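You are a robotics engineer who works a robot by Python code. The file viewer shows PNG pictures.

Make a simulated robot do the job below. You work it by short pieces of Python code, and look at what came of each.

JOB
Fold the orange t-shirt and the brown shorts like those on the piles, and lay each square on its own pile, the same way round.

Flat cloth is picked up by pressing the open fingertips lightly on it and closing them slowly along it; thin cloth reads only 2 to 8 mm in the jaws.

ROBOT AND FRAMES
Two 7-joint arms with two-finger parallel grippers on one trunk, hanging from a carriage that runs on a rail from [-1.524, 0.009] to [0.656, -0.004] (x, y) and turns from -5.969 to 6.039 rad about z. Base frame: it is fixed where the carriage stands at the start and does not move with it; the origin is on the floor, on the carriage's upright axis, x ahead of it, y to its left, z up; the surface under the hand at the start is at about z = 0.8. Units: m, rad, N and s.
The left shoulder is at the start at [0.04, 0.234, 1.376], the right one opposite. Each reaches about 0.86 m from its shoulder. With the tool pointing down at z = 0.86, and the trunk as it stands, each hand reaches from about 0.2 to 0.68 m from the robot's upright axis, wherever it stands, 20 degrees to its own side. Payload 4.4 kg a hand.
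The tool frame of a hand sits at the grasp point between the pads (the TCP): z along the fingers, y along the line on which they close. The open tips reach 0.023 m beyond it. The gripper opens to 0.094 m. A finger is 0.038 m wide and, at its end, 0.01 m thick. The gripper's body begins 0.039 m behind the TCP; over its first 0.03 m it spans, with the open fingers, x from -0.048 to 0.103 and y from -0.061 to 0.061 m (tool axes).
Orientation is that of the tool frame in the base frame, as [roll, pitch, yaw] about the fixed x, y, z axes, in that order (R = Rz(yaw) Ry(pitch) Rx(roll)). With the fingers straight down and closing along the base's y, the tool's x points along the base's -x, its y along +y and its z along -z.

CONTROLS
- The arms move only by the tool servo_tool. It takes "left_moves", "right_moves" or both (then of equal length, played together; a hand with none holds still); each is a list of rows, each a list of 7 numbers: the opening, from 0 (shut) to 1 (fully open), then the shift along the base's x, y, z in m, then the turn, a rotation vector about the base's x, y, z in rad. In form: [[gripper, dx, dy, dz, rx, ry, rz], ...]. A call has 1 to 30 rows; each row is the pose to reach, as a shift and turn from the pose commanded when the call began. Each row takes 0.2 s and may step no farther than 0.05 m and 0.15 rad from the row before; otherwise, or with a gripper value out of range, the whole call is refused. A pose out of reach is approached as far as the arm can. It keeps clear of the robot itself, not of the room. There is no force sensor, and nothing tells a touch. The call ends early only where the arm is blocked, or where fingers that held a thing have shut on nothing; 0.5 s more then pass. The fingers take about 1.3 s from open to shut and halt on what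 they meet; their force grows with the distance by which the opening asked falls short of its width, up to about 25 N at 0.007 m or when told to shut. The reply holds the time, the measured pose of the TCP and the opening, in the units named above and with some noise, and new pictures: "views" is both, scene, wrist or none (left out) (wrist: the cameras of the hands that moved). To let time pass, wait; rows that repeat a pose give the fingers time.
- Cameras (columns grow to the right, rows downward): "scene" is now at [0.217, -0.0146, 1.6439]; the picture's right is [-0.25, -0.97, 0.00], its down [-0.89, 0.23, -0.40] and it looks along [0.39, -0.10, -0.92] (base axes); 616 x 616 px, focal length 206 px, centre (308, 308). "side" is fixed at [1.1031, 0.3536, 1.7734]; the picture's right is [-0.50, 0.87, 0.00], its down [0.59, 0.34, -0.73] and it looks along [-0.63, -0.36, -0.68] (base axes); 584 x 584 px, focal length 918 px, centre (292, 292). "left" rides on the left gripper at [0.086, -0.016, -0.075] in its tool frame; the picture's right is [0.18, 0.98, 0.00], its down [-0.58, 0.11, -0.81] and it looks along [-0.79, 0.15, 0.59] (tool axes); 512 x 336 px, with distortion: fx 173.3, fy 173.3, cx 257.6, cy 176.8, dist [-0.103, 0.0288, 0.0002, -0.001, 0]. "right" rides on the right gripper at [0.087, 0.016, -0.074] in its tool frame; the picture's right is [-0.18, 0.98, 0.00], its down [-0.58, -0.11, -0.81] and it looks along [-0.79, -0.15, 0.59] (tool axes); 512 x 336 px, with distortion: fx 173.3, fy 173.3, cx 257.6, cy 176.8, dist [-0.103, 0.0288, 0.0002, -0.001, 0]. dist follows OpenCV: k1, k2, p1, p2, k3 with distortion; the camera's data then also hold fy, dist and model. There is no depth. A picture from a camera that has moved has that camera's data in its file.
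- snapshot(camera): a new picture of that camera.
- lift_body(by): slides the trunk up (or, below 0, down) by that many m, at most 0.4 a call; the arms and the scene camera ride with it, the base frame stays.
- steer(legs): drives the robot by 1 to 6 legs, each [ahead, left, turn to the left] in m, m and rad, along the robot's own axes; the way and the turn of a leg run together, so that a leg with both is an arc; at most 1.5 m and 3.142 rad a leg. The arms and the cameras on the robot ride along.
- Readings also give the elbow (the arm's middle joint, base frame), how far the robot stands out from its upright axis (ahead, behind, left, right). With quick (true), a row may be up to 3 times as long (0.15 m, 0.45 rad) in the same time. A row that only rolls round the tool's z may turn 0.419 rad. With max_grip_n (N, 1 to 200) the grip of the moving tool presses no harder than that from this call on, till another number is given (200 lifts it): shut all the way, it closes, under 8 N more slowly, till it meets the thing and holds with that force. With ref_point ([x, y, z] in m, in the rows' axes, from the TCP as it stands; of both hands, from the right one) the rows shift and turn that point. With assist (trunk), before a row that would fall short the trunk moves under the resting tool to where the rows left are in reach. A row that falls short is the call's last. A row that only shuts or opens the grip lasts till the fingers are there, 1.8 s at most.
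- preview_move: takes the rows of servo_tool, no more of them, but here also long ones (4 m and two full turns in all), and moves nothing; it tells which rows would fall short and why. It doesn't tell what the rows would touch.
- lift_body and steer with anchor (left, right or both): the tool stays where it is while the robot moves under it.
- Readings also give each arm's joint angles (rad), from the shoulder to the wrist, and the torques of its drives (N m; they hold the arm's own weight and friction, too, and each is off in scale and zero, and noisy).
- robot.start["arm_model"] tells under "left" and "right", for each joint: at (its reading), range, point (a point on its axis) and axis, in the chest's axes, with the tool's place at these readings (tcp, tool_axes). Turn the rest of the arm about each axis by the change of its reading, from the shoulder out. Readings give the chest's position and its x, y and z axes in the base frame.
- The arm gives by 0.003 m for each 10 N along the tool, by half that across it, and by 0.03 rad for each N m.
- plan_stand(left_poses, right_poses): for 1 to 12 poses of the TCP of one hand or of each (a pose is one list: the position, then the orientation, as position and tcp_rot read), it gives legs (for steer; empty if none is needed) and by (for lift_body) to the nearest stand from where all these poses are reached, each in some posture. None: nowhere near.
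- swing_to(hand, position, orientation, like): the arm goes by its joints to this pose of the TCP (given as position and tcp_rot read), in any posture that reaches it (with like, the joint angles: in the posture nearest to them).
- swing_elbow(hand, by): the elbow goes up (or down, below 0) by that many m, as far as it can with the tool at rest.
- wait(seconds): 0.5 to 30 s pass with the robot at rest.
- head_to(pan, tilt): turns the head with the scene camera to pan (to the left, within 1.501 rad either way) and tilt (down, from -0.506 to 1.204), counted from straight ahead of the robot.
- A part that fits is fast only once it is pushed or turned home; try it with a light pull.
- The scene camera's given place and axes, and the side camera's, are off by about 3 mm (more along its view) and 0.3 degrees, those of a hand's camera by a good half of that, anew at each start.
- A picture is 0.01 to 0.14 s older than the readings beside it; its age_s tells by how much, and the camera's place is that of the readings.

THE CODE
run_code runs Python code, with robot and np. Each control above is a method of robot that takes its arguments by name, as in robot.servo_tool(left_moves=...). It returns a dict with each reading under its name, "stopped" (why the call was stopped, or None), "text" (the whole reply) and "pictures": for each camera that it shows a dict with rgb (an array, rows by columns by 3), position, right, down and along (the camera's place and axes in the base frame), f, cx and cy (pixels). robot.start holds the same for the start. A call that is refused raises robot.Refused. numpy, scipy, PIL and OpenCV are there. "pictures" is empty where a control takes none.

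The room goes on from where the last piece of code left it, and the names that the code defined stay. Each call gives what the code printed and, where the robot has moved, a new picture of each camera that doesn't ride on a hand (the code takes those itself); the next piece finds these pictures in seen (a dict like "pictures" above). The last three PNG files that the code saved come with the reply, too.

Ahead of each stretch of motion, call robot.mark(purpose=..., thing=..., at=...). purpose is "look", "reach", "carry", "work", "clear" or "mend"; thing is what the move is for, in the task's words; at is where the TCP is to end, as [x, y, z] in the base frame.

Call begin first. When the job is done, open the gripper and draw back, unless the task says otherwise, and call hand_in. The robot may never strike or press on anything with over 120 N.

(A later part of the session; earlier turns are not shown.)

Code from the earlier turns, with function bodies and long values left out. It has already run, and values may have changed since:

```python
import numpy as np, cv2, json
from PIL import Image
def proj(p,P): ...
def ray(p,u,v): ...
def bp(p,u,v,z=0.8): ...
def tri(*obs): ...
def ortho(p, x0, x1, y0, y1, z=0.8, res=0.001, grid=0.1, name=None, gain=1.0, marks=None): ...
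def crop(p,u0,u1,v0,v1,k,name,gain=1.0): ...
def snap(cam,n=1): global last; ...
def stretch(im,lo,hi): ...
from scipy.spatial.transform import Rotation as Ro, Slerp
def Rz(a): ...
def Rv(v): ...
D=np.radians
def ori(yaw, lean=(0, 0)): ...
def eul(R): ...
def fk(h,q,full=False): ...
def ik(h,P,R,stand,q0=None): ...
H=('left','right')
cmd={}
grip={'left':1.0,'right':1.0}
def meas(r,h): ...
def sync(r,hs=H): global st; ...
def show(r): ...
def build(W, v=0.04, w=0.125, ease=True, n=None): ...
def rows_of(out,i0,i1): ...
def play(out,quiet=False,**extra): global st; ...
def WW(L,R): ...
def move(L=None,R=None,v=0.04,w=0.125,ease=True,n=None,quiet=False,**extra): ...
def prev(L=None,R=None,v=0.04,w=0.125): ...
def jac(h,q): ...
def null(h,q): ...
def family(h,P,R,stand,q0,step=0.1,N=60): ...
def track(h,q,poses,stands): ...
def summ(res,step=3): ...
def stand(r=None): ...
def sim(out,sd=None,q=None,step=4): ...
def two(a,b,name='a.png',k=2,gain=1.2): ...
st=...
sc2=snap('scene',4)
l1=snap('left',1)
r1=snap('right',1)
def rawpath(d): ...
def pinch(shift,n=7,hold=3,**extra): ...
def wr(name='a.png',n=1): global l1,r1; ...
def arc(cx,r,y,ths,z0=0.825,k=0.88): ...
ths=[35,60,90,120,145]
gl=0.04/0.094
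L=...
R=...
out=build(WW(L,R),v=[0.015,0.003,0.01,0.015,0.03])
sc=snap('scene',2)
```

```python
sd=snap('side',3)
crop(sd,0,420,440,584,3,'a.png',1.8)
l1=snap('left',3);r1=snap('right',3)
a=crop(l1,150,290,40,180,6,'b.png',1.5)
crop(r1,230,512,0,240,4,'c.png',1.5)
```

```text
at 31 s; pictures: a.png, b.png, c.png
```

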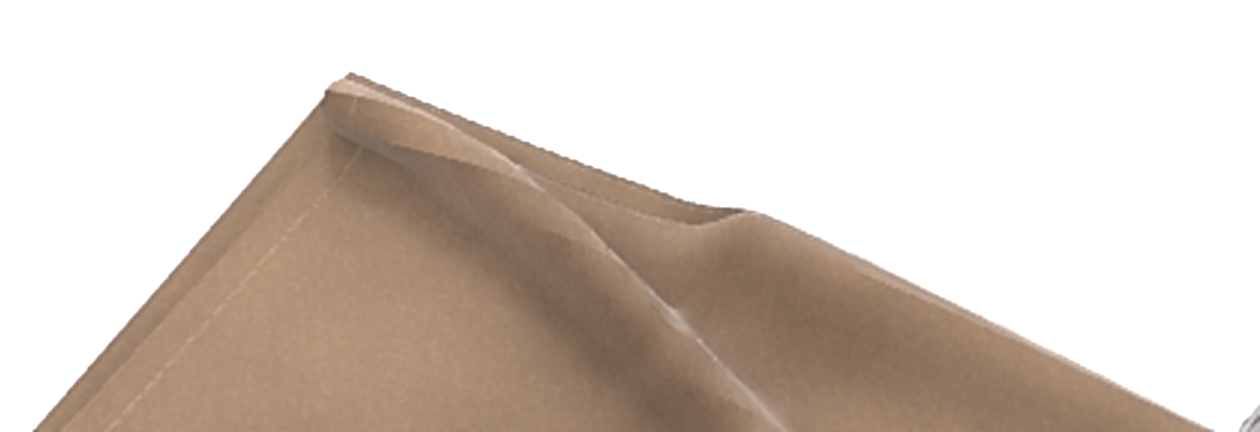

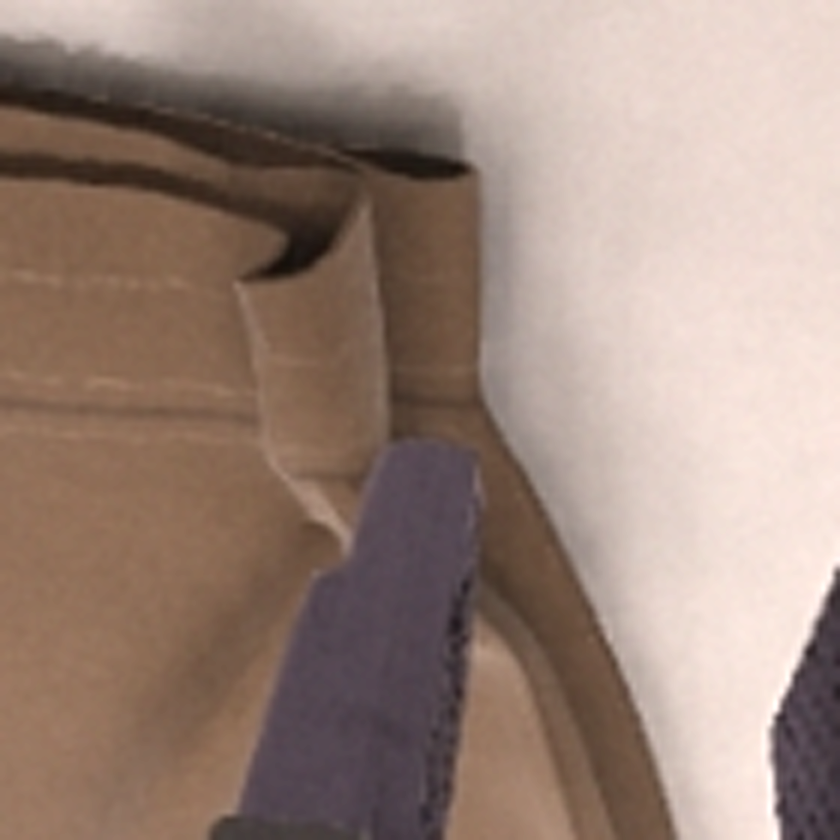

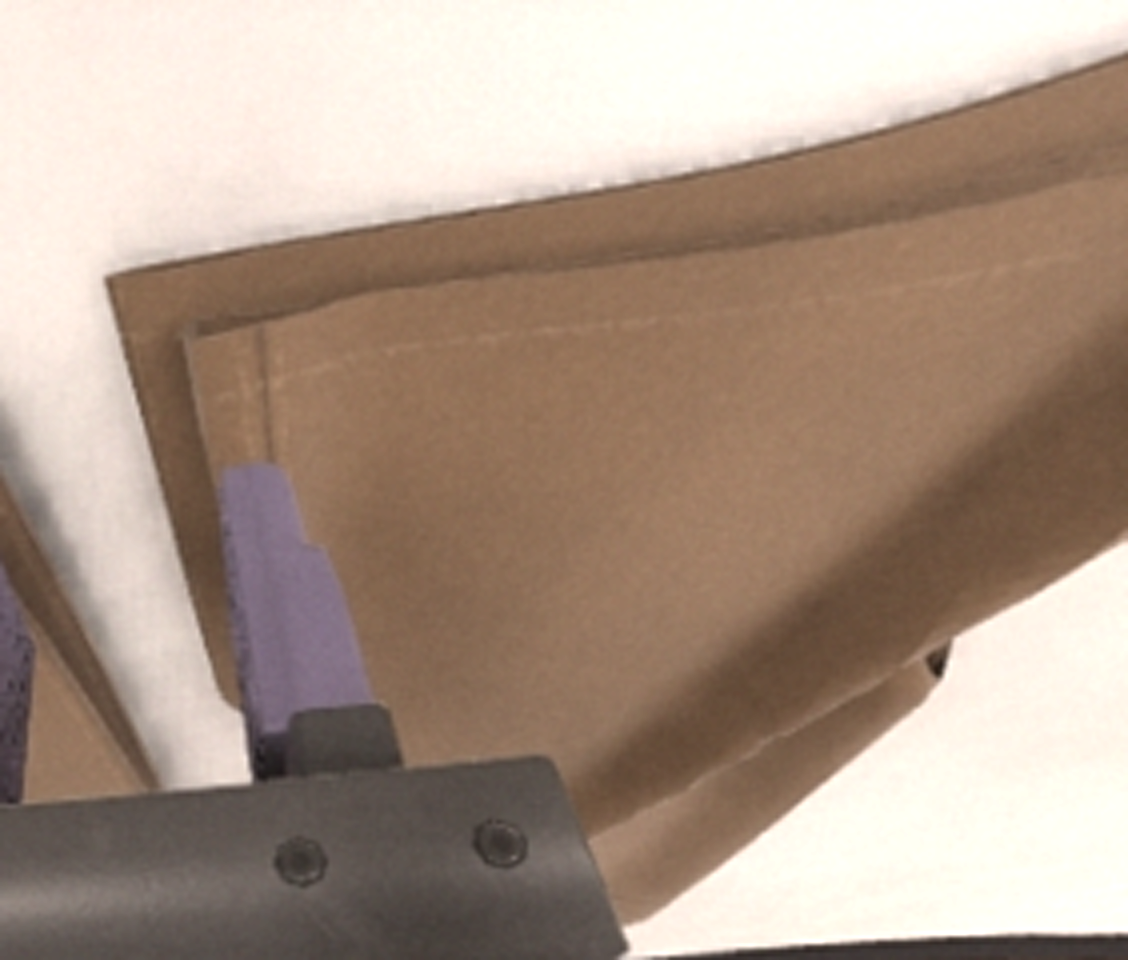

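```python
robot.mark(purpose='work',thing='brown shorts',at=[0.815,-0.105,0.828])
L=[([0.70,0.262,0.868],),([0.685,0.262,0.838],),([0.695,0.262,0.8305],)]
R=[([0.815,-0.11,0.868],),([0.80,-0.10,0.838],),([0.80,-0.10,0.8275],)]
move(L,R,v=[0.035,0.02,0.007])
L=[([0.775,0.262,0.8305],),([0.79,0.262,0.88],)]
R=[([0.817,-0.106,0.8275],),([0.819,-0.106,0.88],)]
move(L,R,v=[0.018,0.025])
wr('a.png');sc=snap('scene',2);ortho(sc,0.45,1.0,-0.3,0.4,z=0.805,res=0.0007,name='b.png',gain=1.4)
```

```text
rows 8 wall 13.7
t 33.1 stopped None base [0.3385, -0.0028, -0.004] chest z 1.4859
  left [0.6947 0.2618 0.8305] err mm [-0.3 -0.2  0. ] rot err [-0.003  0.004 -0.002] w 0.0401 q [-0.038, 0.187, -0.173, 1.344, 0.19, -1.279, -1.443] tau [6.63, 2.73, -0.02, 6.09, -0.05, 0.13, 0.05]
  right [ 0.8005 -0.0998  0.8285] err mm [0.5 0.2 1. ] rot err [ 0.004  0.002 -0.003] w 0.0399 q [0.663, 0.173, -1.454, 0.826, 0.876, -0.96, -0.747] tau [16.13, 1.07, 4.32, 3.25, 0.19, 0.19, 0.29]
rows 9 wall 29.0
t 35.5 stopped None base [0.3386, -0.0028, -0.004] chest z 1.4856
  left [0.7896 0.2621 0.8803] err mm [-0.4  0.1  0.3] rot err [-0.003  0.002  0.   ] w 0.0401 q [0.183, 0.168, -0.166, 1.241, 0.199, -1.403, -1.468] tau [11.32, 2.66, -0.22, 6.73, -0.04, 0.09, 0.07]
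  right [ 0.819  -0.1064  0.88  ] err mm [ 0.  -0.4  0. ] rot err [ 0.004  0.002 -0.003] w 0.0399 q [0.735, 0.269, -1.466, 1.031, 0.901, -1.073, -0.679] tau [18.27, 1.22, 6.18, 3.48, 0.25, -0.11, 0.34]
at 36 s; pictures: scene, side, a.png, b.png
```

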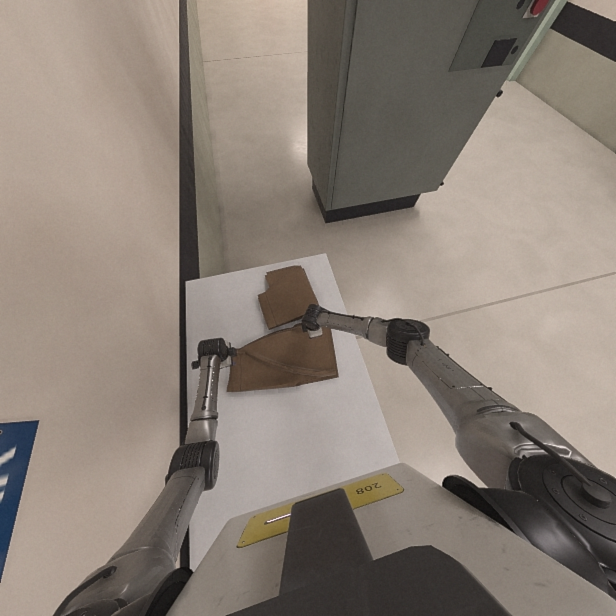

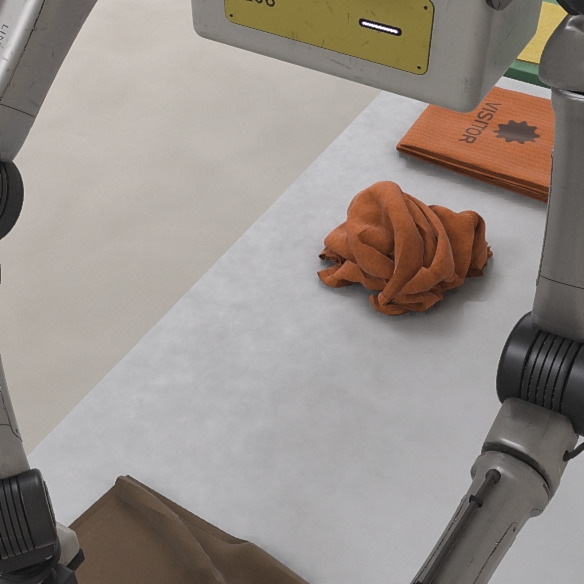

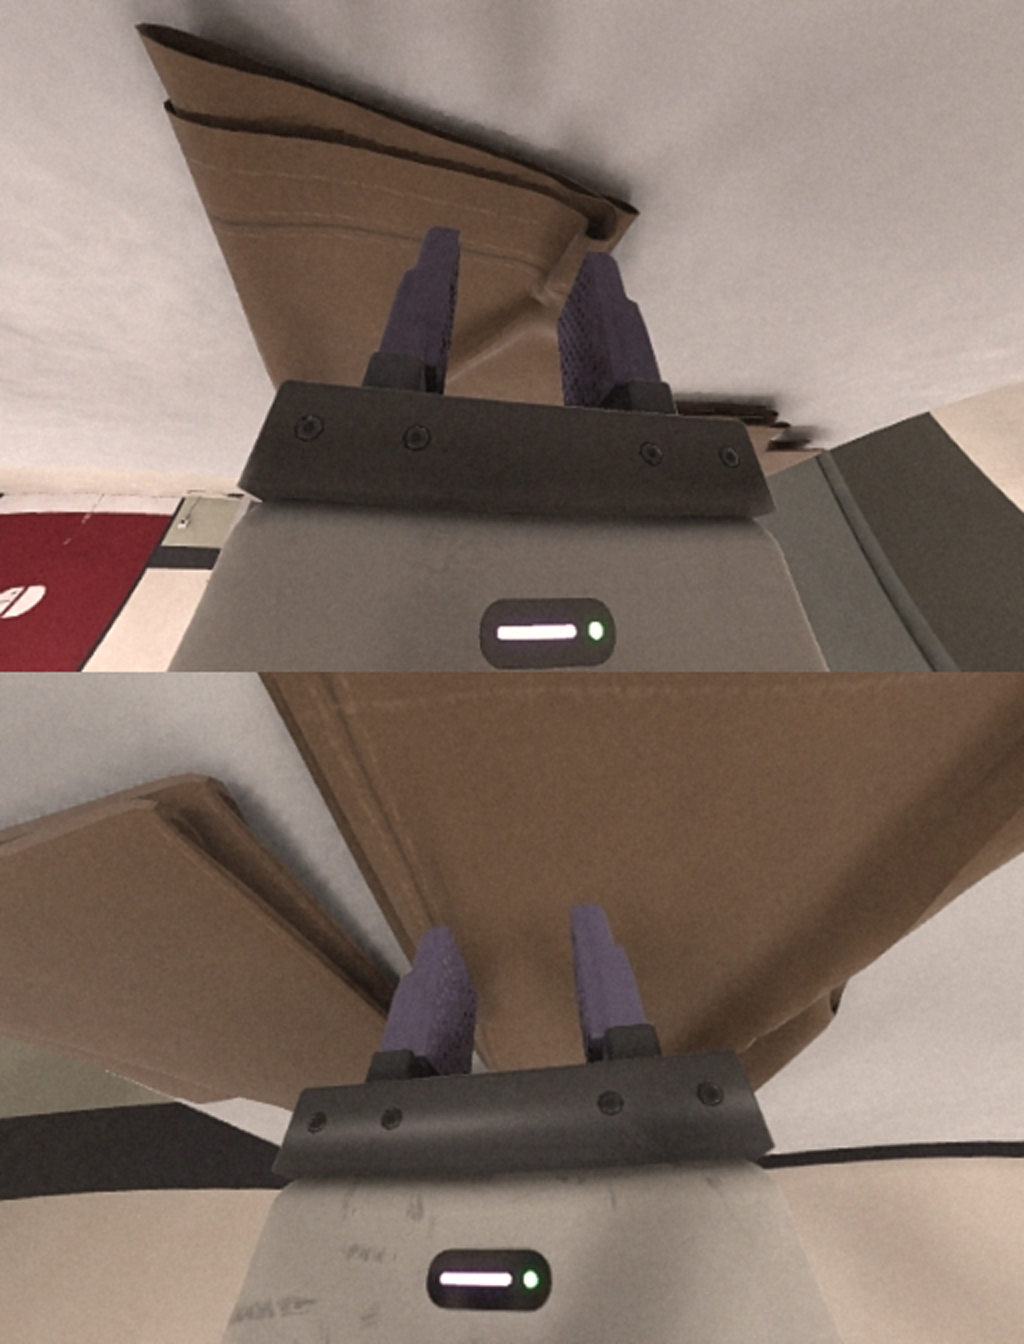

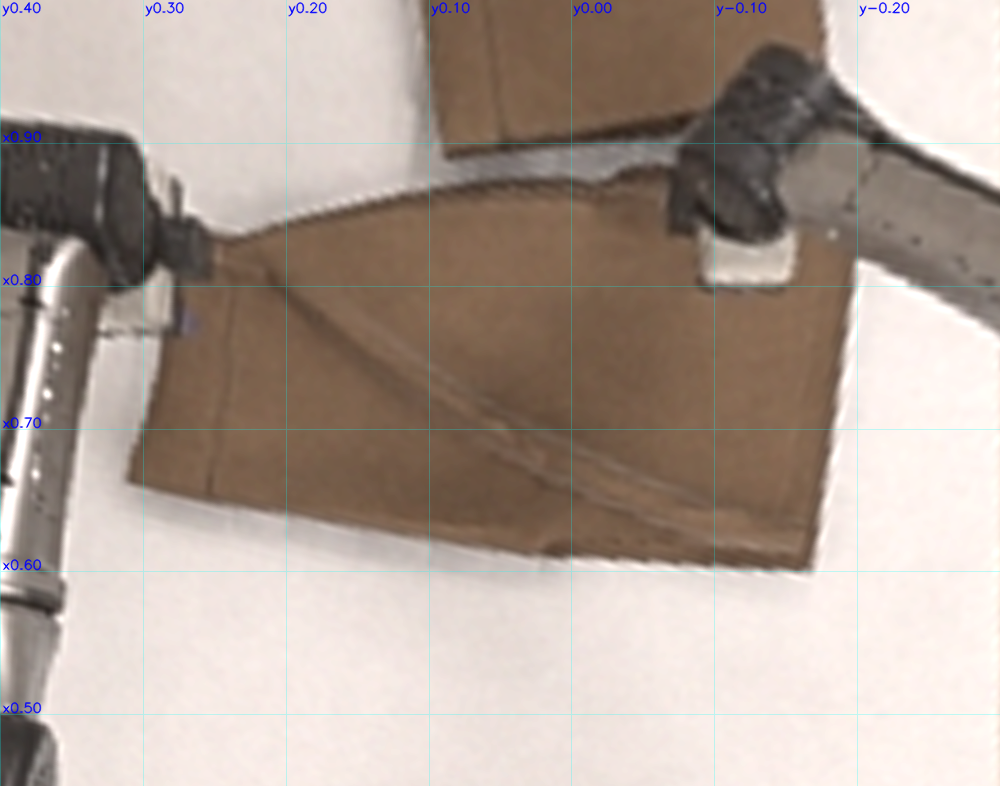

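```python
def segd(a,b,c,d):
    t=np.linspace(0,1,9)[:,None];A=a+(b-a)*t;B=c+(d-c)*t
    return np.linalg.norm(A[:,None]-B[None],axis=2).min()
def caps(h,q):
    P,R,pts,ax=fk(h,q,True)
    return [(pts[1],pts[3],0.06),(pts[3],pts[4],0.05),(pts[4],pts[5],0.045),(pts[5],P-R[:,2]*0.065,0.06),(P-R[:,2]*0.065,P+R[:,2]*0.01,0.025),(P-R[:,2]*0.08+R[:,0]*0.05,P-R[:,2]*0.085+R[:,0]*0.095,0.025)]
def clear(ql,qr):
    A=caps('left',ql);B=caps('right',qr)
    aa=min(segd(a,b,c,d)-r1_-r2_ for a,b,r1_ in A for c,d,r2_ in B)
    tb=1
    for a,b,r_ in A[1:]+B[1:]:
        X=a+(b-a)*np.linspace(0,1,9)[:,None]
        dd=np.maximum(np.maximum(np.array([-0.09,-0.16,-0.14])-X,X-np.array([0.11,0.16,0.4])),0)
        tb=min(tb,np.linalg.norm(dd,axis=1).min()-r_)
    return round(float(aa),3),round(float(tb),3)
def walk(seq,q=None,verbose=True,n=6):
    # seq: [(poseL,poseR,stand,label)], pose=(P,R)
    q=q or {h:np.array(st[h+'_joint angles']) for h in H};q=dict(q);worst=[]
    for a,b in zip(seq[:-1],seq[1:]):
        em=0;ey=-1;cl=[1,1];q6=0
        for t in np.linspace(0,1,n+1)[1:]:
            sd=np.array(a[2])*(1-t)+np.array(b[2])*t;els={}
            for i,h in enumerate(H):
                P=np.array(a[i][0])*(1-t)+np.array(b[i][0])*t
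                R=Slerp([0,1],Ro.from_matrix([a[i][1],b[i][1]]))(t).as_matrix()
                q[h],e,el=ik(h,P,R,sd,q[h]);em=max(em,e);ey=max(ey,el[1]);els[h]=el;q6=max(q6,abs(q[h][5]))
            cl=np.minimum(cl,clear(q['left'],q['right']))
        if verbose: print(b[3],'err',round(em,3),'elbow y',round(ey,2),'clear',cl,'q6',round(q6,2),'\n     L',q['left'].round(2),els['left'].round(2),'R',q['right'].round(2),els['right'].round(2))
        worst.append((em,ey,cl[0],cl[1],q6))
    return q,np.array(worst)
def ride(pose,s0,s1):
    R=Rz(s1[1]-s0[1]);return (R@(np.array(pose[0])-[s0[0],0,s0[2]])+[s1[0],0,s1[2]],R@pose[1])
a=ortho(r1,0.85,1.25,-0.22,0.15,z=0.828,res=0.0007,grid=0.05,gain=1.4);b=ortho(sc2,0.85,1.25,-0.22,0.15,z=0.828,res=0.0007,grid=0.05,gain=1.4)
Image.fromarray(np.hstack([a,b])).save('a.png')
C=np.array([0.93,-0.175,0]);v2=Rz(D(7))@[1,0,0];u2=Rz(D(7))@[0,1,0]
def land(sv,h,tilt,vv):
    R=Rv(v2*D(tilt))@ori(7);tip=C+vv*v2+sv*u2+[0,0,0.828+h]
    return (tip-0.023*R[:,2],R)
def LP(sv,h,tilt): return land(sv,h,tilt,0.245),land(sv,h,tilt,0.03)
s0=stand();s1=(s0[0],D(-35),s0[2]);s2=(s0[0],D(-35),s0[2]+0.1);s3=(0.656,D(-18.5),s0[2]+0.1);s4=(0.656,D(-50),1.39)
now=(cmd['left'],cmd['right'])
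gL=(np.array([0.859,0.003,0.827]),ori(-9.5));gR=(np.array([0.647,0.038,0.827]),ori(-9.5))
up=lambda p,z:(p[0]+[0,0,z],p[1])
q,_=walk([(ride(now[0],s0,s1),ride(now[1],s0,s1),s1,''),(gL,gR,s1,'grasp'),(up(gL,.16),up(gR,.16),s1,'lift')])
q,_=walk([(ride(up(gL,.16),s1,s3),ride(up(gR,.16),s1,s3),s3,''),(*LP(0.29,0.25,0),s3,'hang'),(*LP(0.215,0.18,0),s3,'touch'),(*LP(0.14,0.15,0),s3,'mid'),(*LP(0.14,0.15,0),(0.656,D(-50),s3[2]),'turn'),(*LP(0.14,0.15,0),s4,'sink'),(*LP(0.08,0.1,10),s4,'a'),(*LP(0.025,0.018,50),s4,'end'),(*LP(-0.03,0.06,50),s4,'out')],q)
```

```text
grasp err 0.011 elbow y 0.15 clear [-0.035  0.133] q6 1.39 
     L [ 0.2  -0.12  0.44  1.09 -0.2  -1.23  0.09] [0.57 0.09 1.13] R [ 0.37 -0.37 -1.57  0.68  0.41 -1.07  0.92] [ 0.43 -0.15  1.17]
lift err 0.0 elbow y 0.08 clear [-0.104  0.134] q6 1.74 
     L [ 0.15 -0.2   0.41  1.68 -0.24 -1.74  0.02] [0.54 0.07 1.12] R [ 0.47 -0.23 -1.52  1.34  0.45 -1.6   1.08] [ 0.44 -0.21  1.17]
hang err 0.0 elbow y 0.12 clear [-0.105  0.151] q6 1.78 
     L [ 0.12 -0.23  0.39  1.76 -0.26 -1.78  0.02] [0.81 0.12 1.22] R [ 0.46 -0.2  -1.52  1.45  0.45 -1.66  1.12] [ 0.8  -0.19  1.26]
touch err 0.0 elbow y 0.11 clear [-0.1    0.158] q6 1.74 
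     L [ 0.17 -0.28  0.33  1.46 -0.32 -1.54  0.16] [0.82 0.09 1.23] R [ 0.45 -0.03 -1.52  1.41  0.45 -1.48  1.03] [ 0.79 -0.25  1.25]
mid err 0.0 elbow y 0.09 clear [-0.068  0.154] q6 1.52 
     L [ 0.26 -0.33  0.29  1.2  -0.39 -1.39  0.31] [0.85 0.06 1.25] R [ 0.47  0.12 -1.5   1.44  0.48 -1.38  0.95] [ 0.78 -0.3   1.25]
turn err 0.0 elbow y 0.06 clear [-0.04   0.148] q6 1.51 
     L [ 0.02 -0.19  0.67  1.61 -0.16 -1.51  0.33] [0.84 0.06 1.21] R [ 0.47 -0.25 -1.7   1.11  0.52 -1.33  0.59] [ 0.7  -0.22  1.27]
sink err 0.006 elbow y 0.06 clear [-0.101  0.078] q6 1.98 
     L [ 0.28 -0.37  0.86  2.13 -0.5  -1.98 -0.05] [ 0.85 -0.04  1.05] R [ 0.62 -0.23 -1.56  1.67  0.65 -1.84  0.76] [ 0.72 -0.27  1.1 ]
a err 0.0 elbow y -0.04 clear [-0.105  0.09 ] q6 1.98 
     L [ 0.28 -0.37  0.68  1.87 -0.65 -1.86  0.18] [ 0.85 -0.05  1.05] R [ 0.61 -0.07 -1.46  1.6   0.76 -1.63  0.55] [ 0.69 -0.31  1.09]
end err 0.0 elbow y -0.05 clear [-0.057  0.153] q6 1.88 
     L [ 0.51 -0.22  0.55  0.9  -1.11 -1.88  0.7 ] [ 0.94 -0.08  1.08] R [ 0.53 -0.05 -1.16  1.01  1.37 -1.42 -0.21] [ 0.67 -0.3   1.08]
out err 0.0 elbow y -0.08 clear [0.035 0.166] q6 1.96 
     L [ 0.64 -0.24  0.54  0.81 -1.12 -1.96  0.74] [ 0.96 -0.11  1.11] R [ 0.61  0.02 -1.12  1.08  1.43 -1.51 -0.18] [ 0.66 -0.34  1.09]
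at 36 s; pictures: a.png
```

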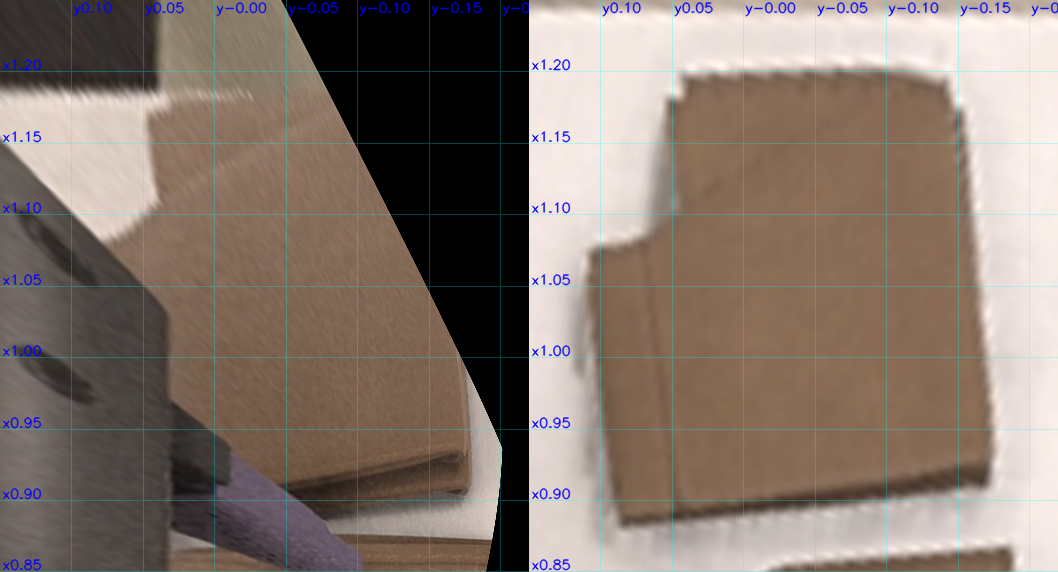

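```python
def swivel(h,P,R,sd,q0,yt):
    fam=family(h,P,R,sd,q0,0.1,25)
    fam=[f for f in fam if f[2][2]<sd[2]-0.1]
    return min(fam,key=lambda f:abs(f[2][1]-yt))
for x1,h1,cz1,h3,cz3,h4,cz4 in [(0.42,-30,1.486,-30,1.55,-45,1.40),(0.45,-40,1.486,-35,1.55,-35,1.38),(0.45,-45,1.486,-45,1.6,-45,1.40),(0.42,-30,1.42,-30,1.42,-30,1.40)]:
    print('=====',x1,h1,cz1,h3,cz3,h4,cz4)
    s1=(x1,D(h1),cz1);s3=(0.656,D(h3),cz3);s4=(0.656,D(h4),cz4)
    ql,e,el=swivel('left',*gL,s1,st['left_joint angles'],0.31);qr,e2,er=ik('right',*gR,s1,st['right_joint angles'])
    print('grasp',ql.round(2),el.round(2),qr.round(2),e2,clear(ql,qr))
    z=0.26-(cz3-cz1)
    q,_=walk([(gL,gR,s1,''),(up(gL,z),up(gR,z),s1,'lift')],{'left':ql,'right':qr},n=3)
    q,_=walk([(ride(up(gL,z),s1,s3),ride(up(gR,z),s1,s3),s3,''),(*LP(0.29,0.25,0),s3,'hang'),(*LP(0.14,0.15,0),s3,'mid'),(*LP(0.14,0.15,0),s4,'sink'),(*LP(0.025,0.018,45),s4,'end'),(*LP(-0.03,0.06,45),s4,'out')],q,n=4)
```

```text
===== 0.42 -30 1.486 -30 1.55 -45 1.4
grasp [ 0.34  0.51 -1.09  1.27  0.62 -1.06  1.1 ] [0.76 0.26 1.17] [ 0.19 -0.17 -1.43  1.03  0.17 -1.22  1.01] 2.606992263029344e-05 (0.035, 0.167)
lift err 0.0 elbow y 0.32 clear [0.035 0.115] q6 1.85 
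     L [ 0.41  0.76 -0.99  1.92  0.75 -1.51  1.3 ] [0.8  0.32 1.23] R [ 0.23 -0.09 -1.38  1.72  0.22 -1.85  1.08] [ 0.45 -0.21  1.13]
hang err 0.0 elbow y 0.43 clear [0.033 0.11 ] q6 1.84 
     L [ 0.23  1.1  -0.83  1.98  0.9  -1.3   1.4 ] [1.02 0.43 1.37] R [ 0.32 -0.32 -1.46  1.45  0.29 -1.79  0.88] [ 0.74 -0.15  1.22]
mid err 0.0 elbow y 0.4 clear [0.035 0.138] q6 1.74 
     L [ 0.42  0.61 -0.95  1.51  0.71 -1.33  1.35] [1.03 0.28 1.26] R [ 0.37 -0.01 -1.38  1.44  0.36 -1.54  0.7 ] [ 0.71 -0.26  1.2 ]
sink err 0.0 elbow y 0.31 clear [0.035 0.092] q6 1.92 
     L [ 0.24  1.08 -0.71  2.07  0.95 -1.46  1.68] [1.13 0.31 1.22] R [ 0.47 -0.18 -1.41  1.69  0.46 -1.92  0.65] [ 0.71 -0.24  1.08]
end err 0.0 elbow y 0.25 clear [0.035 0.154] q6 1.92 
     L [ 0.71  0.3  -1.12  0.84  0.74 -1.92  1.42] [1.09 0.02 1.13] R [ 0.44  0.   -1.01  1.12  1.17 -1.45 -0.15] [ 0.66 -0.3   1.07]
out err 0.0 elbow y 0.01 clear [0.035 0.176] q6 1.97 
     L [ 0.82  0.2  -1.11  0.73  0.74 -1.97  1.39] [ 1.08 -0.03  1.16] R [ 0.5   0.07 -0.96  1.2   1.23 -1.55 -0.12] [ 0.66 -0.33  1.08]
===== 0.45 -40 1.486 -35 1.55 -35 1.38
grasp [ 0.04  0.56 -0.77  1.45  0.47 -1.11  1.15] [0.77 0.27 1.16] [ 0.13 -0.17 -1.5   1.05  0.13 -1.23  0.93] 0.00028624670281361523 (0.035, 0.17)
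lift err 0.0 elbow y 0.33 clear [0.035 0.102] q6 1.86 
     L [ 0.03  0.79 -0.64  2.09  0.62 -1.57  1.34] [0.82 0.33 1.21] R [ 0.16 -0.1  -1.47  1.74  0.16 -1.86  0.98] [ 0.42 -0.19  1.12]
hang err 0.0 elbow y 0.43 clear [0.034 0.1  ] q6 1.85 
     L [-0.14  1.05 -0.41  2.02  0.84 -1.37  1.34] [1.01 0.43 1.35] R [ 0.27 -0.36 -1.48  1.41  0.24 -1.79  0.8 ] [ 0.72 -0.14  1.22]
mid err 0.0 elbow y 0.39 clear [0.035 0.135] q6 1.74 
     L [ 0.21  0.59 -0.65  1.57  0.61 -1.41  1.27] [1.01 0.28 1.24] R [ 0.35 -0.07 -1.37  1.39  0.33 -1.54  0.62] [ 0.7  -0.24  1.2 ]
sink err 0.0 elbow y 0.3 clear [0.035 0.103] q6 1.98 
     L [ 0.29  0.72 -0.53  1.99  0.79 -1.81  1.42] [1.05 0.3  1.11] R [ 0.5  -0.09 -1.34  1.82  0.52 -1.98  0.8 ] [ 0.74 -0.27  1.06]
end err 0.0 elbow y 0.24 clear [0.035 0.159] q6 1.98 
     L [ 0.82  0.07 -1.18  0.63  0.66 -1.9   1.31] [1.05 0.01 1.13] R [ 0.39  0.18 -0.96  1.36  1.21 -1.41  0.01] [ 0.66 -0.34  1.04]
out err 0.0 elbow y -0.01 clear [0.035 0.196] q6 1.9 
     L [ 0.95 -0.11 -1.18  0.33  0.66 -1.87  1.22] [ 1.03 -0.06  1.17] R [ 0.45  0.26 -0.9   1.43  1.29 -1.5   0.02] [ 0.66 -0.38  1.06]
===== 0.45 -45 1.486 -45 1.6 -45 1.4
grasp [-0.05  0.59 -0.68  1.49  0.47 -1.09  1.19] [0.79 0.27 1.16] [ 0.12 -0.2  -1.54  1.02  0.13 -1.23  0.87] 0.00023156852190285657 (0.035, 0.168)
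lift err 0.0 elbow y 0.32 clear [0.035 0.151] q6 1.71 
     L [-0.11  0.79 -0.59  2.    0.56 -1.42  1.34] [0.82 0.32 1.21] R [ 0.15 -0.12 -1.52  1.58  0.14 -1.71  0.92] [ 0.4  -0.18  1.12]
hang err 0.013 elbow y 0.41 clear [0.033 0.141] q6 1.69 
     L [-0.47  1.11 -0.28  1.96  0.8  -1.1   1.44] [1.05 0.41 1.43] R [ 0.2  -0.37 -1.57  1.28  0.2  -1.63  0.68] [ 0.68 -0.12  1.27]
mid err 0.0 elbow y 0.38 clear [0.035 0.142] q6 1.57 
     L [ 0.03  0.66 -0.55  1.52  0.61 -1.23  1.32] [1.03 0.26 1.3 ] R [ 0.33 -0.21 -1.45  1.1   0.31 -1.36  0.48] [ 0.68 -0.2   1.26]
sink err 0.0 elbow y 0.31 clear [0.035 0.092] q6 1.94 
     L [ 0.04  0.9  -0.38  2.07  0.84 -1.65  1.53] [1.08 0.31 1.16] R [ 0.41 -0.19 -1.36  1.69  0.39 -1.94  0.59] [ 0.7  -0.23  1.07]
end err 0.0 elbow y 0.25 clear [0.035 0.154] q6 1.98 
     L [ 0.68  0.28 -1.03  0.84  0.65 -1.94  1.39] [1.08 0.02 1.13] R [ 0.4  -0.02 -0.94  1.12  1.1  -1.49 -0.17] [ 0.66 -0.29  1.06]
out err 0.0 elbow y 0.01 clear [0.035 0.173] q6 1.98 
     L [ 0.81  0.19 -1.08  0.72  0.71 -1.98  1.38] [ 1.08 -0.03  1.15] R [ 0.47  0.04 -0.88  1.2   1.16 -1.6  -0.14] [ 0.66 -0.32  1.07]
===== 0.42 -30 1.42 -30 1.42 -30 1.4
grasp [ 0.33  0.61 -1.05  1.53  0.63 -1.23  1.17] [0.77 0.29 1.12] [ 0.21 -0.09 -1.44  1.33  0.2  -1.45  1.06] 0.0002741422455113093 (0.035, 0.171)
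lift err 0.0 elbow y 0.33 clear [0.035 0.014] q6 1.98 
     L [ 0.53  0.81 -0.86  2.19  0.95 -1.8   1.41] [0.83 0.32 1.19] R [ 0.7  -0.15 -1.59  1.98  0.78 -1.98  1.61] [ 0.59 -0.26  1.14]
hang err 0.004 elbow y 0.45 clear [0.033 0.013] q6 1.96 
     L [ 0.29  1.24 -0.63  2.23  1.12 -1.52  1.46] [1.04 0.45 1.29] R [ 0.71 -0.37 -1.57  1.7   0.77 -1.94  1.27] [ 0.85 -0.19  1.16]
mid err 0.0 elbow y 0.42 clear [0.035 0.047] q6 1.9 
     L [ 0.47  0.72 -0.84  1.85  0.82 -1.63  1.45] [1.06 0.31 1.17] R [ 0.73  0.02 -1.58  1.79  0.74 -1.71  1.07] [ 0.8  -0.33  1.14]
sink err 0.0 elbow y 0.31 clear [0.035 0.123] q6 1.76 
     L [ 0.49  0.73 -0.82  1.89  0.85 -1.67  1.47] [1.06 0.31 1.15] R [ 0.75  0.01 -1.56  1.83  0.76 -1.76  1.09] [ 0.81 -0.33  1.13]
end err 0.01 elbow y 0.24 clear [0.031 0.176] q6 1.89 
     L [ 0.88 -0.19 -1.23  0.18  0.62 -1.69  1.16] [ 1.01 -0.05  1.18] R [ 0.56  0.34 -1.3   1.36  1.49 -1.09  0.05] [ 0.7  -0.41  1.1 ]
out err 0.024 elbow y -0.05 clear [0.026 0.181] q6 1.74 
     L [ 0.98 -0.3  -1.24  0.06  0.65 -1.71  1.13] [ 1.02 -0.05  1.19] R [ 0.62  0.44 -1.25  1.45  1.56 -1.17  0.05] [ 0.69 -0.44  1.12]
at 36 s; pictures: none, as the robot has not moved
```

```python
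def land(sv,h,tilt,vv,yaw):
    R=Rv(v2*D(tilt))@ori(7+yaw);tip=C+vv*v2+sv*u2+[0,0,0.828+h]
    return (tip-0.023*R[:,2],R)
def LP(sv,h,tilt): return land(sv,h,tilt,0.245,180),land(sv,h,tilt,0.03,0)
gL=(np.array([0.859,0.003,0.827]),ori(-189.5))
def trial(x1,h1,cz1,h3,cz3,h4,cz4,yt,vb=False):
    s1=(x1,D(h1),cz1);s3=(0.656,D(h3),cz3);s4=(0.656,D(h4),cz4)
    q0=np.array(st['left_joint angles']);q0[6]=-2.5
    ql,e,el=swivel('left',*gL,s1,q0,yt);qr,e2,er=ik('right',*gR,s1,st['right_joint angles'])
    z=0.26-(cz3-cz1)
    if vb: print(ql.round(2),el.round(3),qr.round(2))
    q,w1=walk([(gL,gR,s1,''),(up(gL,z),up(gR,z),s1,'lift')],{'left':ql,'right':qr},vb,n=2)
    q,w2=walk([(ride(up(gL,z),s1,s3),ride(up(gR,z),s1,s3),s3,''),(*LP(0.275,0.25,0),s3,'hang'),(*LP(0.14,0.15,0),s3,'mid'),(*LP(0.14,0.15,0),s4,'sink'),(*LP(0.025,0.018,45),s4,'end'),(*LP(-0.02,0.06,45),s4,'out')],q,vb,n=3)
    w=np.vstack([w1,w2]);print((x1,h1,cz1,h3,cz3,h4,cz4,yt),'err',w[:,0].max().round(3),'ey',w[:,1].max().round(2),'cl',w[:,2].min(),w[:,3].min(),'q6',w[:,4].round(2))
for yt in (0.18,0.22):
    for h1,h3 in ((-30,-30),(-35,-18.5),(-40,-25)):
        for cz3 in (1.55,1.62):
            trial(0.42,h1,1.486,h3,cz3,-40,1.40,yt)
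```

```text
(0.42, -30, 1.486, -30, 1.55, -40, 1.4, 0.18) err 0.0 ey 0.25 cl -0.004 0.103 q6 [1.89 1.91 1.82 1.98 1.98 1.97]
(0.42, -30, 1.486, -30, 1.62, -40, 1.4, 0.18) err 0.0 ey 0.25 cl -0.003 0.103 q6 [1.68 1.7  1.61 1.98 1.98 1.97]
(0.42, -35, 1.486, -18.5, 1.55, -40, 1.4, 0.18) err 0.0 ey 0.24 cl -0.016 0.103 q6 [1.89 1.92 1.81 1.98 1.98 1.97]
(0.42, -35, 1.486, -18.5, 1.62, -40, 1.4, 0.18) err 0.0 ey 0.24 cl -0.015 0.102 q6 [1.68 1.71 1.6  1.98 1.98 1.97]
(0.42, -40, 1.486, -25, 1.55, -40, 1.4, 0.18) err 0.0 ey 0.24 cl -0.006 0.103 q6 [1.89 1.92 1.82 1.98 1.98 1.97]
(0.42, -40, 1.486, -25, 1.62, -40, 1.4, 0.18) err 0.0 ey 0.24 cl -0.006 0.102 q6 [1.67 1.71 1.61 1.98 1.98 1.97]
(0.42, -30, 1.486, -30, 1.55, -40, 1.4, 0.22) err 0.0 ey 0.32 cl 0.037 0.103 q6 [1.85 1.83 1.75 1.98 1.98 1.97]
(0.42, -30, 1.486, -30, 1.62, -40, 1.4, 0.22) err 0.0 ey 0.32 cl 0.036 0.103 q6 [1.64 1.63 1.55 1.98 1.98 1.97]
(0.42, -35, 1.486, -18.5, 1.55, -40, 1.4, 0.22) err 0.0 ey 0.42 cl 0.095 0.103 q6 [1.84 1.84 1.75 1.94 1.7  1.78]
(0.42, -35, 1.486, -18.5, 1.62, -40, 1.4, 0.22) err 0.0 ey 0.39 cl 0.095 0.102 q6 [1.63 1.63 1.54 1.93 1.7  1.77]
(0.42, -40, 1.486, -25, 1.55, -40, 1.4, 0.22) err 0.0 ey 0.41 cl 0.095 0.103 q6 [1.83 1.83 1.74 1.94 1.72 1.79]
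(0.42, -40, 1.486, -25, 1.62, -40, 1.4, 0.22) err 0.0 ey 0.39 cl 0.095 0.102 q6 [1.63 1.62 1.53 1.94 1.72 1.79]
at 36 s; pictures: none, as the robot has not moved
```

```python
def steer_to(x,hd,anchor=None):
    x0,h0,_=stand();dx=x-x0;dh=D(hd)-h0
    kw={'anchor':anchor} if anchor else {}
    r=robot.steer(legs=[[float(dx*np.cos(h0)),float(-dx*np.sin(h0)),float(dh)]],**kw)
    sync(r);show(r);print('elbows',r['left_elbow'],r['right_elbow']);
    if r['stopped']: print(r['text'])
    return r
def lift_to(cz,anchor=None):
    kw={'anchor':anchor} if anchor else {}
    r=robot.lift_body(by=float(cz-stand()[2]),**kw);sync(r);show(r);print('elbows',r['left_elbow'],r['right_elbow'])
    if r['stopped']: print(r['text'])
    return r
robot.mark(purpose='reach',thing='brown shorts',at=[0.81,0.01,0.89])
r=steer_to(0.42,-30);print(r['text'])
sc=snap('scene',3);ortho(sc,0.5,1.25,-0.3,0.4,z=0.808,res=0.0007,name='b.png',gain=1.4,grid=0.05)
wr('a.png')
```

```text
t 37.6 stopped None base [0.4156, -0.003, -0.519] chest z 1.4856
  left [0.9387 0.0027 0.8801] err mm [0. 0. 0.] rot err [0. 0. 0.] w 0.0401 q [0.183, 0.168, -0.166, 1.241, 0.199, -1.403, -1.468] tau [10.95, 2.93, 0.17, 6.78, -0.07, 0.05, 0.1]
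  right [ 0.7817 -0.3314  0.8801] err mm [0. 0. 0.] rot err [0. 0. 0.] w 0.0399 q [0.735, 0.269, -1.466, 1.031, 0.901, -1.075, -0.679] tau [18.2, 1.62, 5.48, 4.05, 0.2, -0.03, 0.31]
elbows [0.679, 0.182, 1.127] [0.515, -0.41, 1.2139]
clock: 37.6
left_position: [0.9387, 0.0027, 0.8801]
left_tcp_rot: [-3.138, 0.003, 1.051]
left_gripper_width: 0.0401
left_joint angles: [0.183, 0.168, -0.166, 1.241, 0.199, -1.403, -1.468]
left_joint torques: [10.95, 2.93, 0.17, 6.78, -0.07, 0.05, 0.1]
left_elbow: [0.679, 0.182, 1.127]
right_position: [0.7817, -0.3314, 0.8801]
right_tcp_rot: [3.14, 0.003, -2.091]
right_gripper_width: 0.0399
right_joint angles: [0.735, 0.269, -1.466, 1.031, 0.901, -1.075, -0.679]
right_joint torques: [18.2, 1.62, 5.48, 4.05, 0.2, -0.03, 0.31]
right_elbow: [0.515, -0.41, 1.2139]
trunk travel left (down, up): [-0.623, 0.147]
robot x, y, heading: [0.4156, -0.003, -0.519]
stands out: [0.54, 0.09, 0.38, 0.38]
chest position: [0.4144, -0.0024, 1.4856]
chest axes: [[0.8673, -0.4977, -0.0001], [0.4977, 0.8673, -0.0002], [0.0001, 0.0001, 1.0]]
head pan, tilt: [-0.251, 1.161]
at 38 s; pictures: scene, side, b.png, a.png
```

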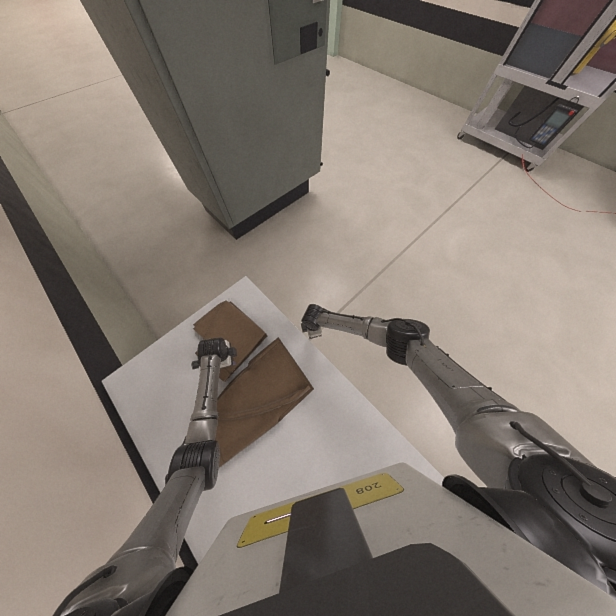

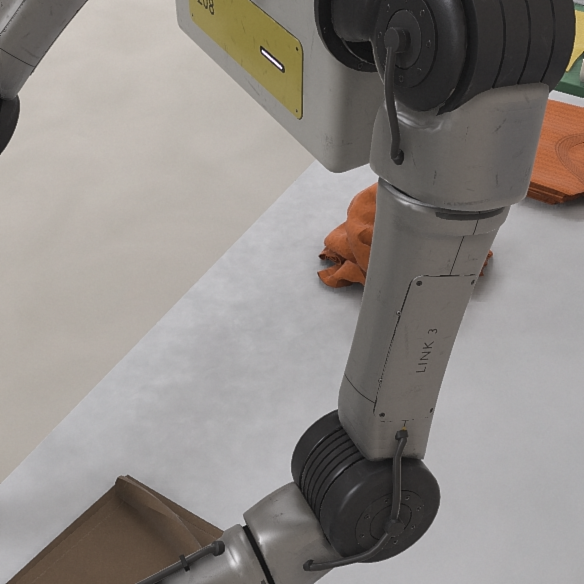

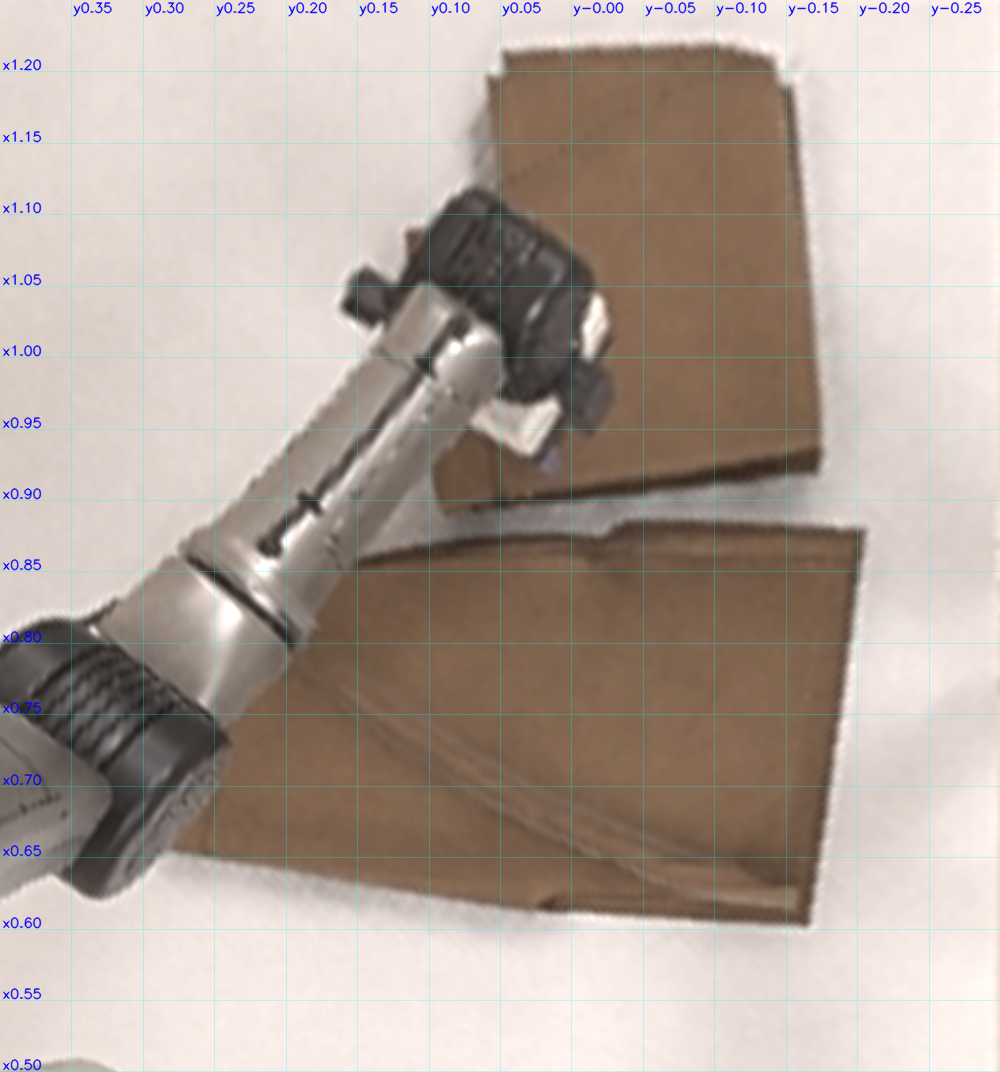

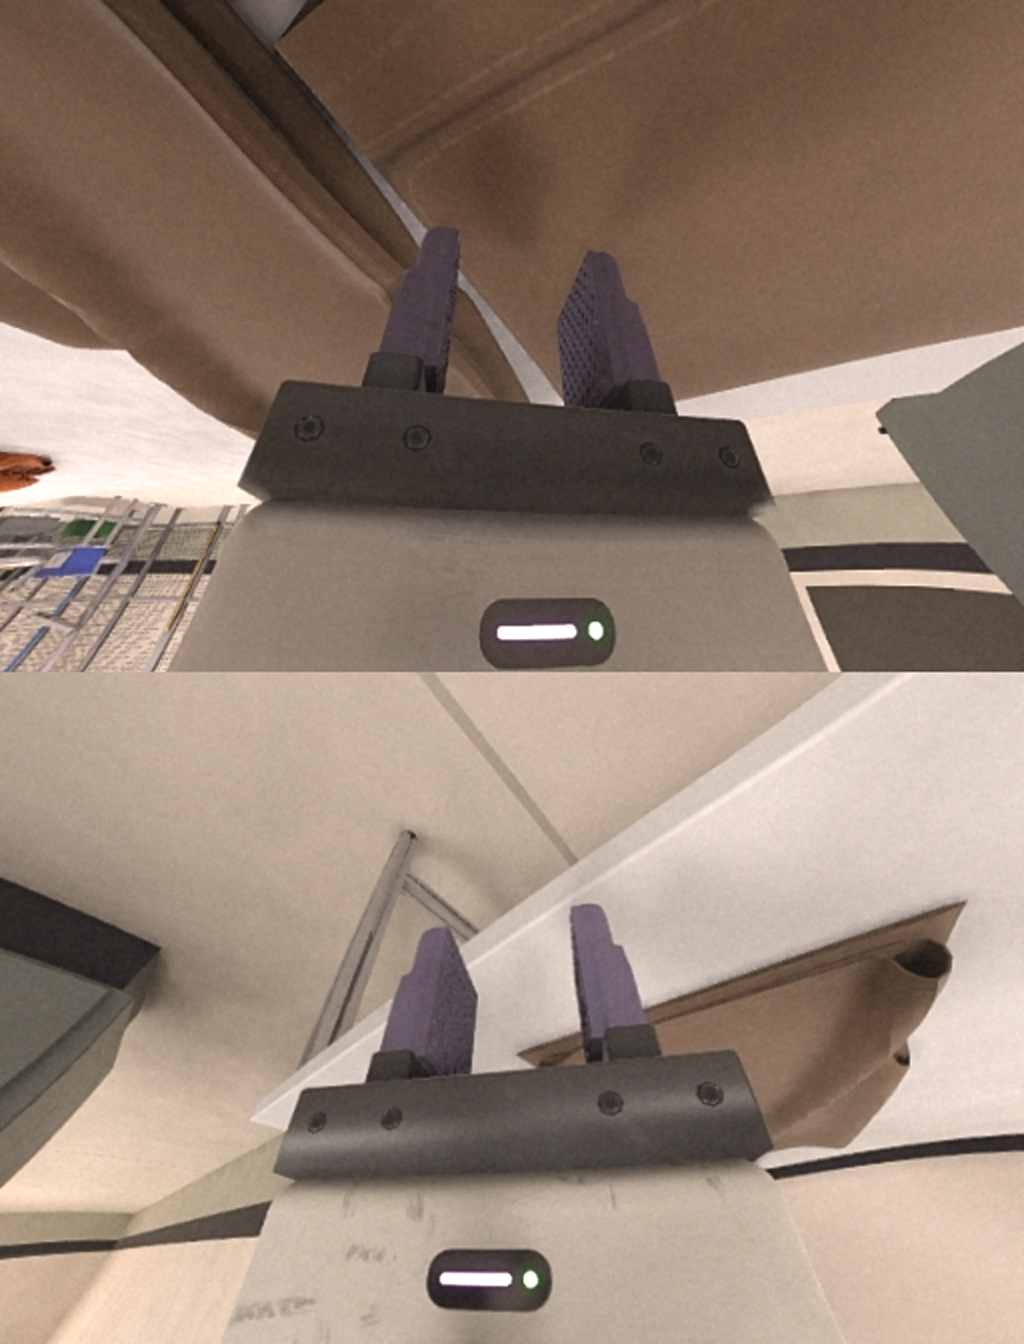

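```python
u1=Rz(D(-9.5))@[0,1,0];v1=Rz(D(-9.5))@[1,0,0]
K=np.array([0.662,0.309,0])-0.269*u1;K[0]+=0.002;print(K)
pL=K+0.175*v1;pR=K+0.026*v1
fam=family('left',*gL,stand(),[0.3,0.4,-0.9,1.3,0.5,-1.1,-2.0],0.1,8)
qg=min(fam,key=lambda f:abs(f[2][1]-0.235));print(qg)
qp,e,el=ik('left',pL+[0,0,0.885],ori(-189.5),stand(),qg[0]);print(qp.round(2),el)
qa=np.array(st['left_joint angles']);sd=stand()
for a in np.linspace(0,1,6):
    P,R,pts,ax=fk('left',qa+(qp-qa)*a,True);T=lambda X:Rz(sd[1])@X+[sd[0],0,sd[2]];print(T(P).round(3),T(pts[3]).round(3))
g=0.066/0.094
robot.mark(purpose='reach',thing='brown shorts',at=list(pL+[0,0,0.83]))
r=robot.swing_to(hand='left',position=[float(a) for a in pL+[0,0,0.885]],orientation=eul(ori(-189.5)),like=[float(a) for a in qp]);sync(r,['left']);show(r);print(r['left_elbow'])
out=build({'right':[(pR+[0.0,-0.03,0.895],ori(-5),g),(pR+[0,0,0.875],ori(-9.5),g)]});o=sim(out,step=0)
print(clear(np.array(st['left_joint angles']),o['right']))
play(out)
wr('a.png')
```

```text
[0.61960219 0.04368917 0.        ]
(array([ 0.11152016,  0.29690503, -0.52809212,  1.25576774,  0.33316545,
       -1.22150784, -2.386474  ]), 7.822871695333432e-06, array([0.67175851, 0.23236826, 1.12814765]))
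[-0.07  0.36 -0.53  1.65  0.28 -1.41 -2.25] [0.62781833 0.2854885  1.12910325]
[0.94  0.006 0.88 ] [0.68  0.185 1.127]
[0.92  0.009 0.881] [0.67  0.205 1.125]
[0.895 0.011 0.882] [0.659 0.225 1.124]
[0.866 0.012 0.882] [0.649 0.245 1.124]
[0.831 0.013 0.883] [0.638 0.266 1.126]
[0.792 0.015 0.885] [0.628 0.285 1.129]
t 39.1 stopped None base [0.4159, -0.0029, -0.521] chest z 1.4856
  left [0.7927 0.0146 0.8854] err mm [0. 0. 0.] rot err [0. 0. 0.] w 0.0401 q [-0.052, 0.401, -0.574, 1.658, 0.307, -1.391, -2.217] tau [5.74, 2.29, 0.85, 5.86, -0.01, -0.08, 0.16]
  right [ 0.7822 -0.3316  0.8802] err mm [ 0.5 -0.2  0.1] rot err [ 0.    -0.    -0.002] w 0.0399 q [0.735, 0.269, -1.466, 1.031, 0.901, -1.075, -0.679] tau [17.65, 1.98, 5.85, 4.14, 0.23, -0.06, 0.29]
[0.638, 0.291, 1.133]
right N 12 max err 0.0001 max elbow y -0.196 min elbow z 1.123 
   qmin [ 0.19 -0.12 -1.47  1.12  0.17 -1.46 -0.56] 
   qmax [ 0.71  0.31 -1.41  1.51  0.86 -1.1   1.03]
(0.018, 0.171)
rows 12 wall 3.0
t 42.0 stopped None base [0.4158, -0.0029, -0.521] chest z 1.4853
  left [0.7925 0.0147 0.8854] err mm [-0.2  0.1  0. ] rot err [0.006 0.006 0.   ] w 0.0401 q [-0.049, 0.401, -0.574, 1.656, 0.311, -1.4, -2.217] tau [5.03, 4.09, 1.22, 6.21, -0.09, 0.01, -0.04]
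  right [0.6457 0.0395 0.875 ] err mm [0.5 0.1 0. ] rot err [-0.006 -0.001 -0.002] w 0.0659 q [0.185, -0.127, -1.405, 1.234, 0.161, -1.396, 1.021] tau [5.36, -8.28, 1.77, 7.66, 0.29, 0.04, 0.24]
at 42 s; pictures: scene, side, a.png
```

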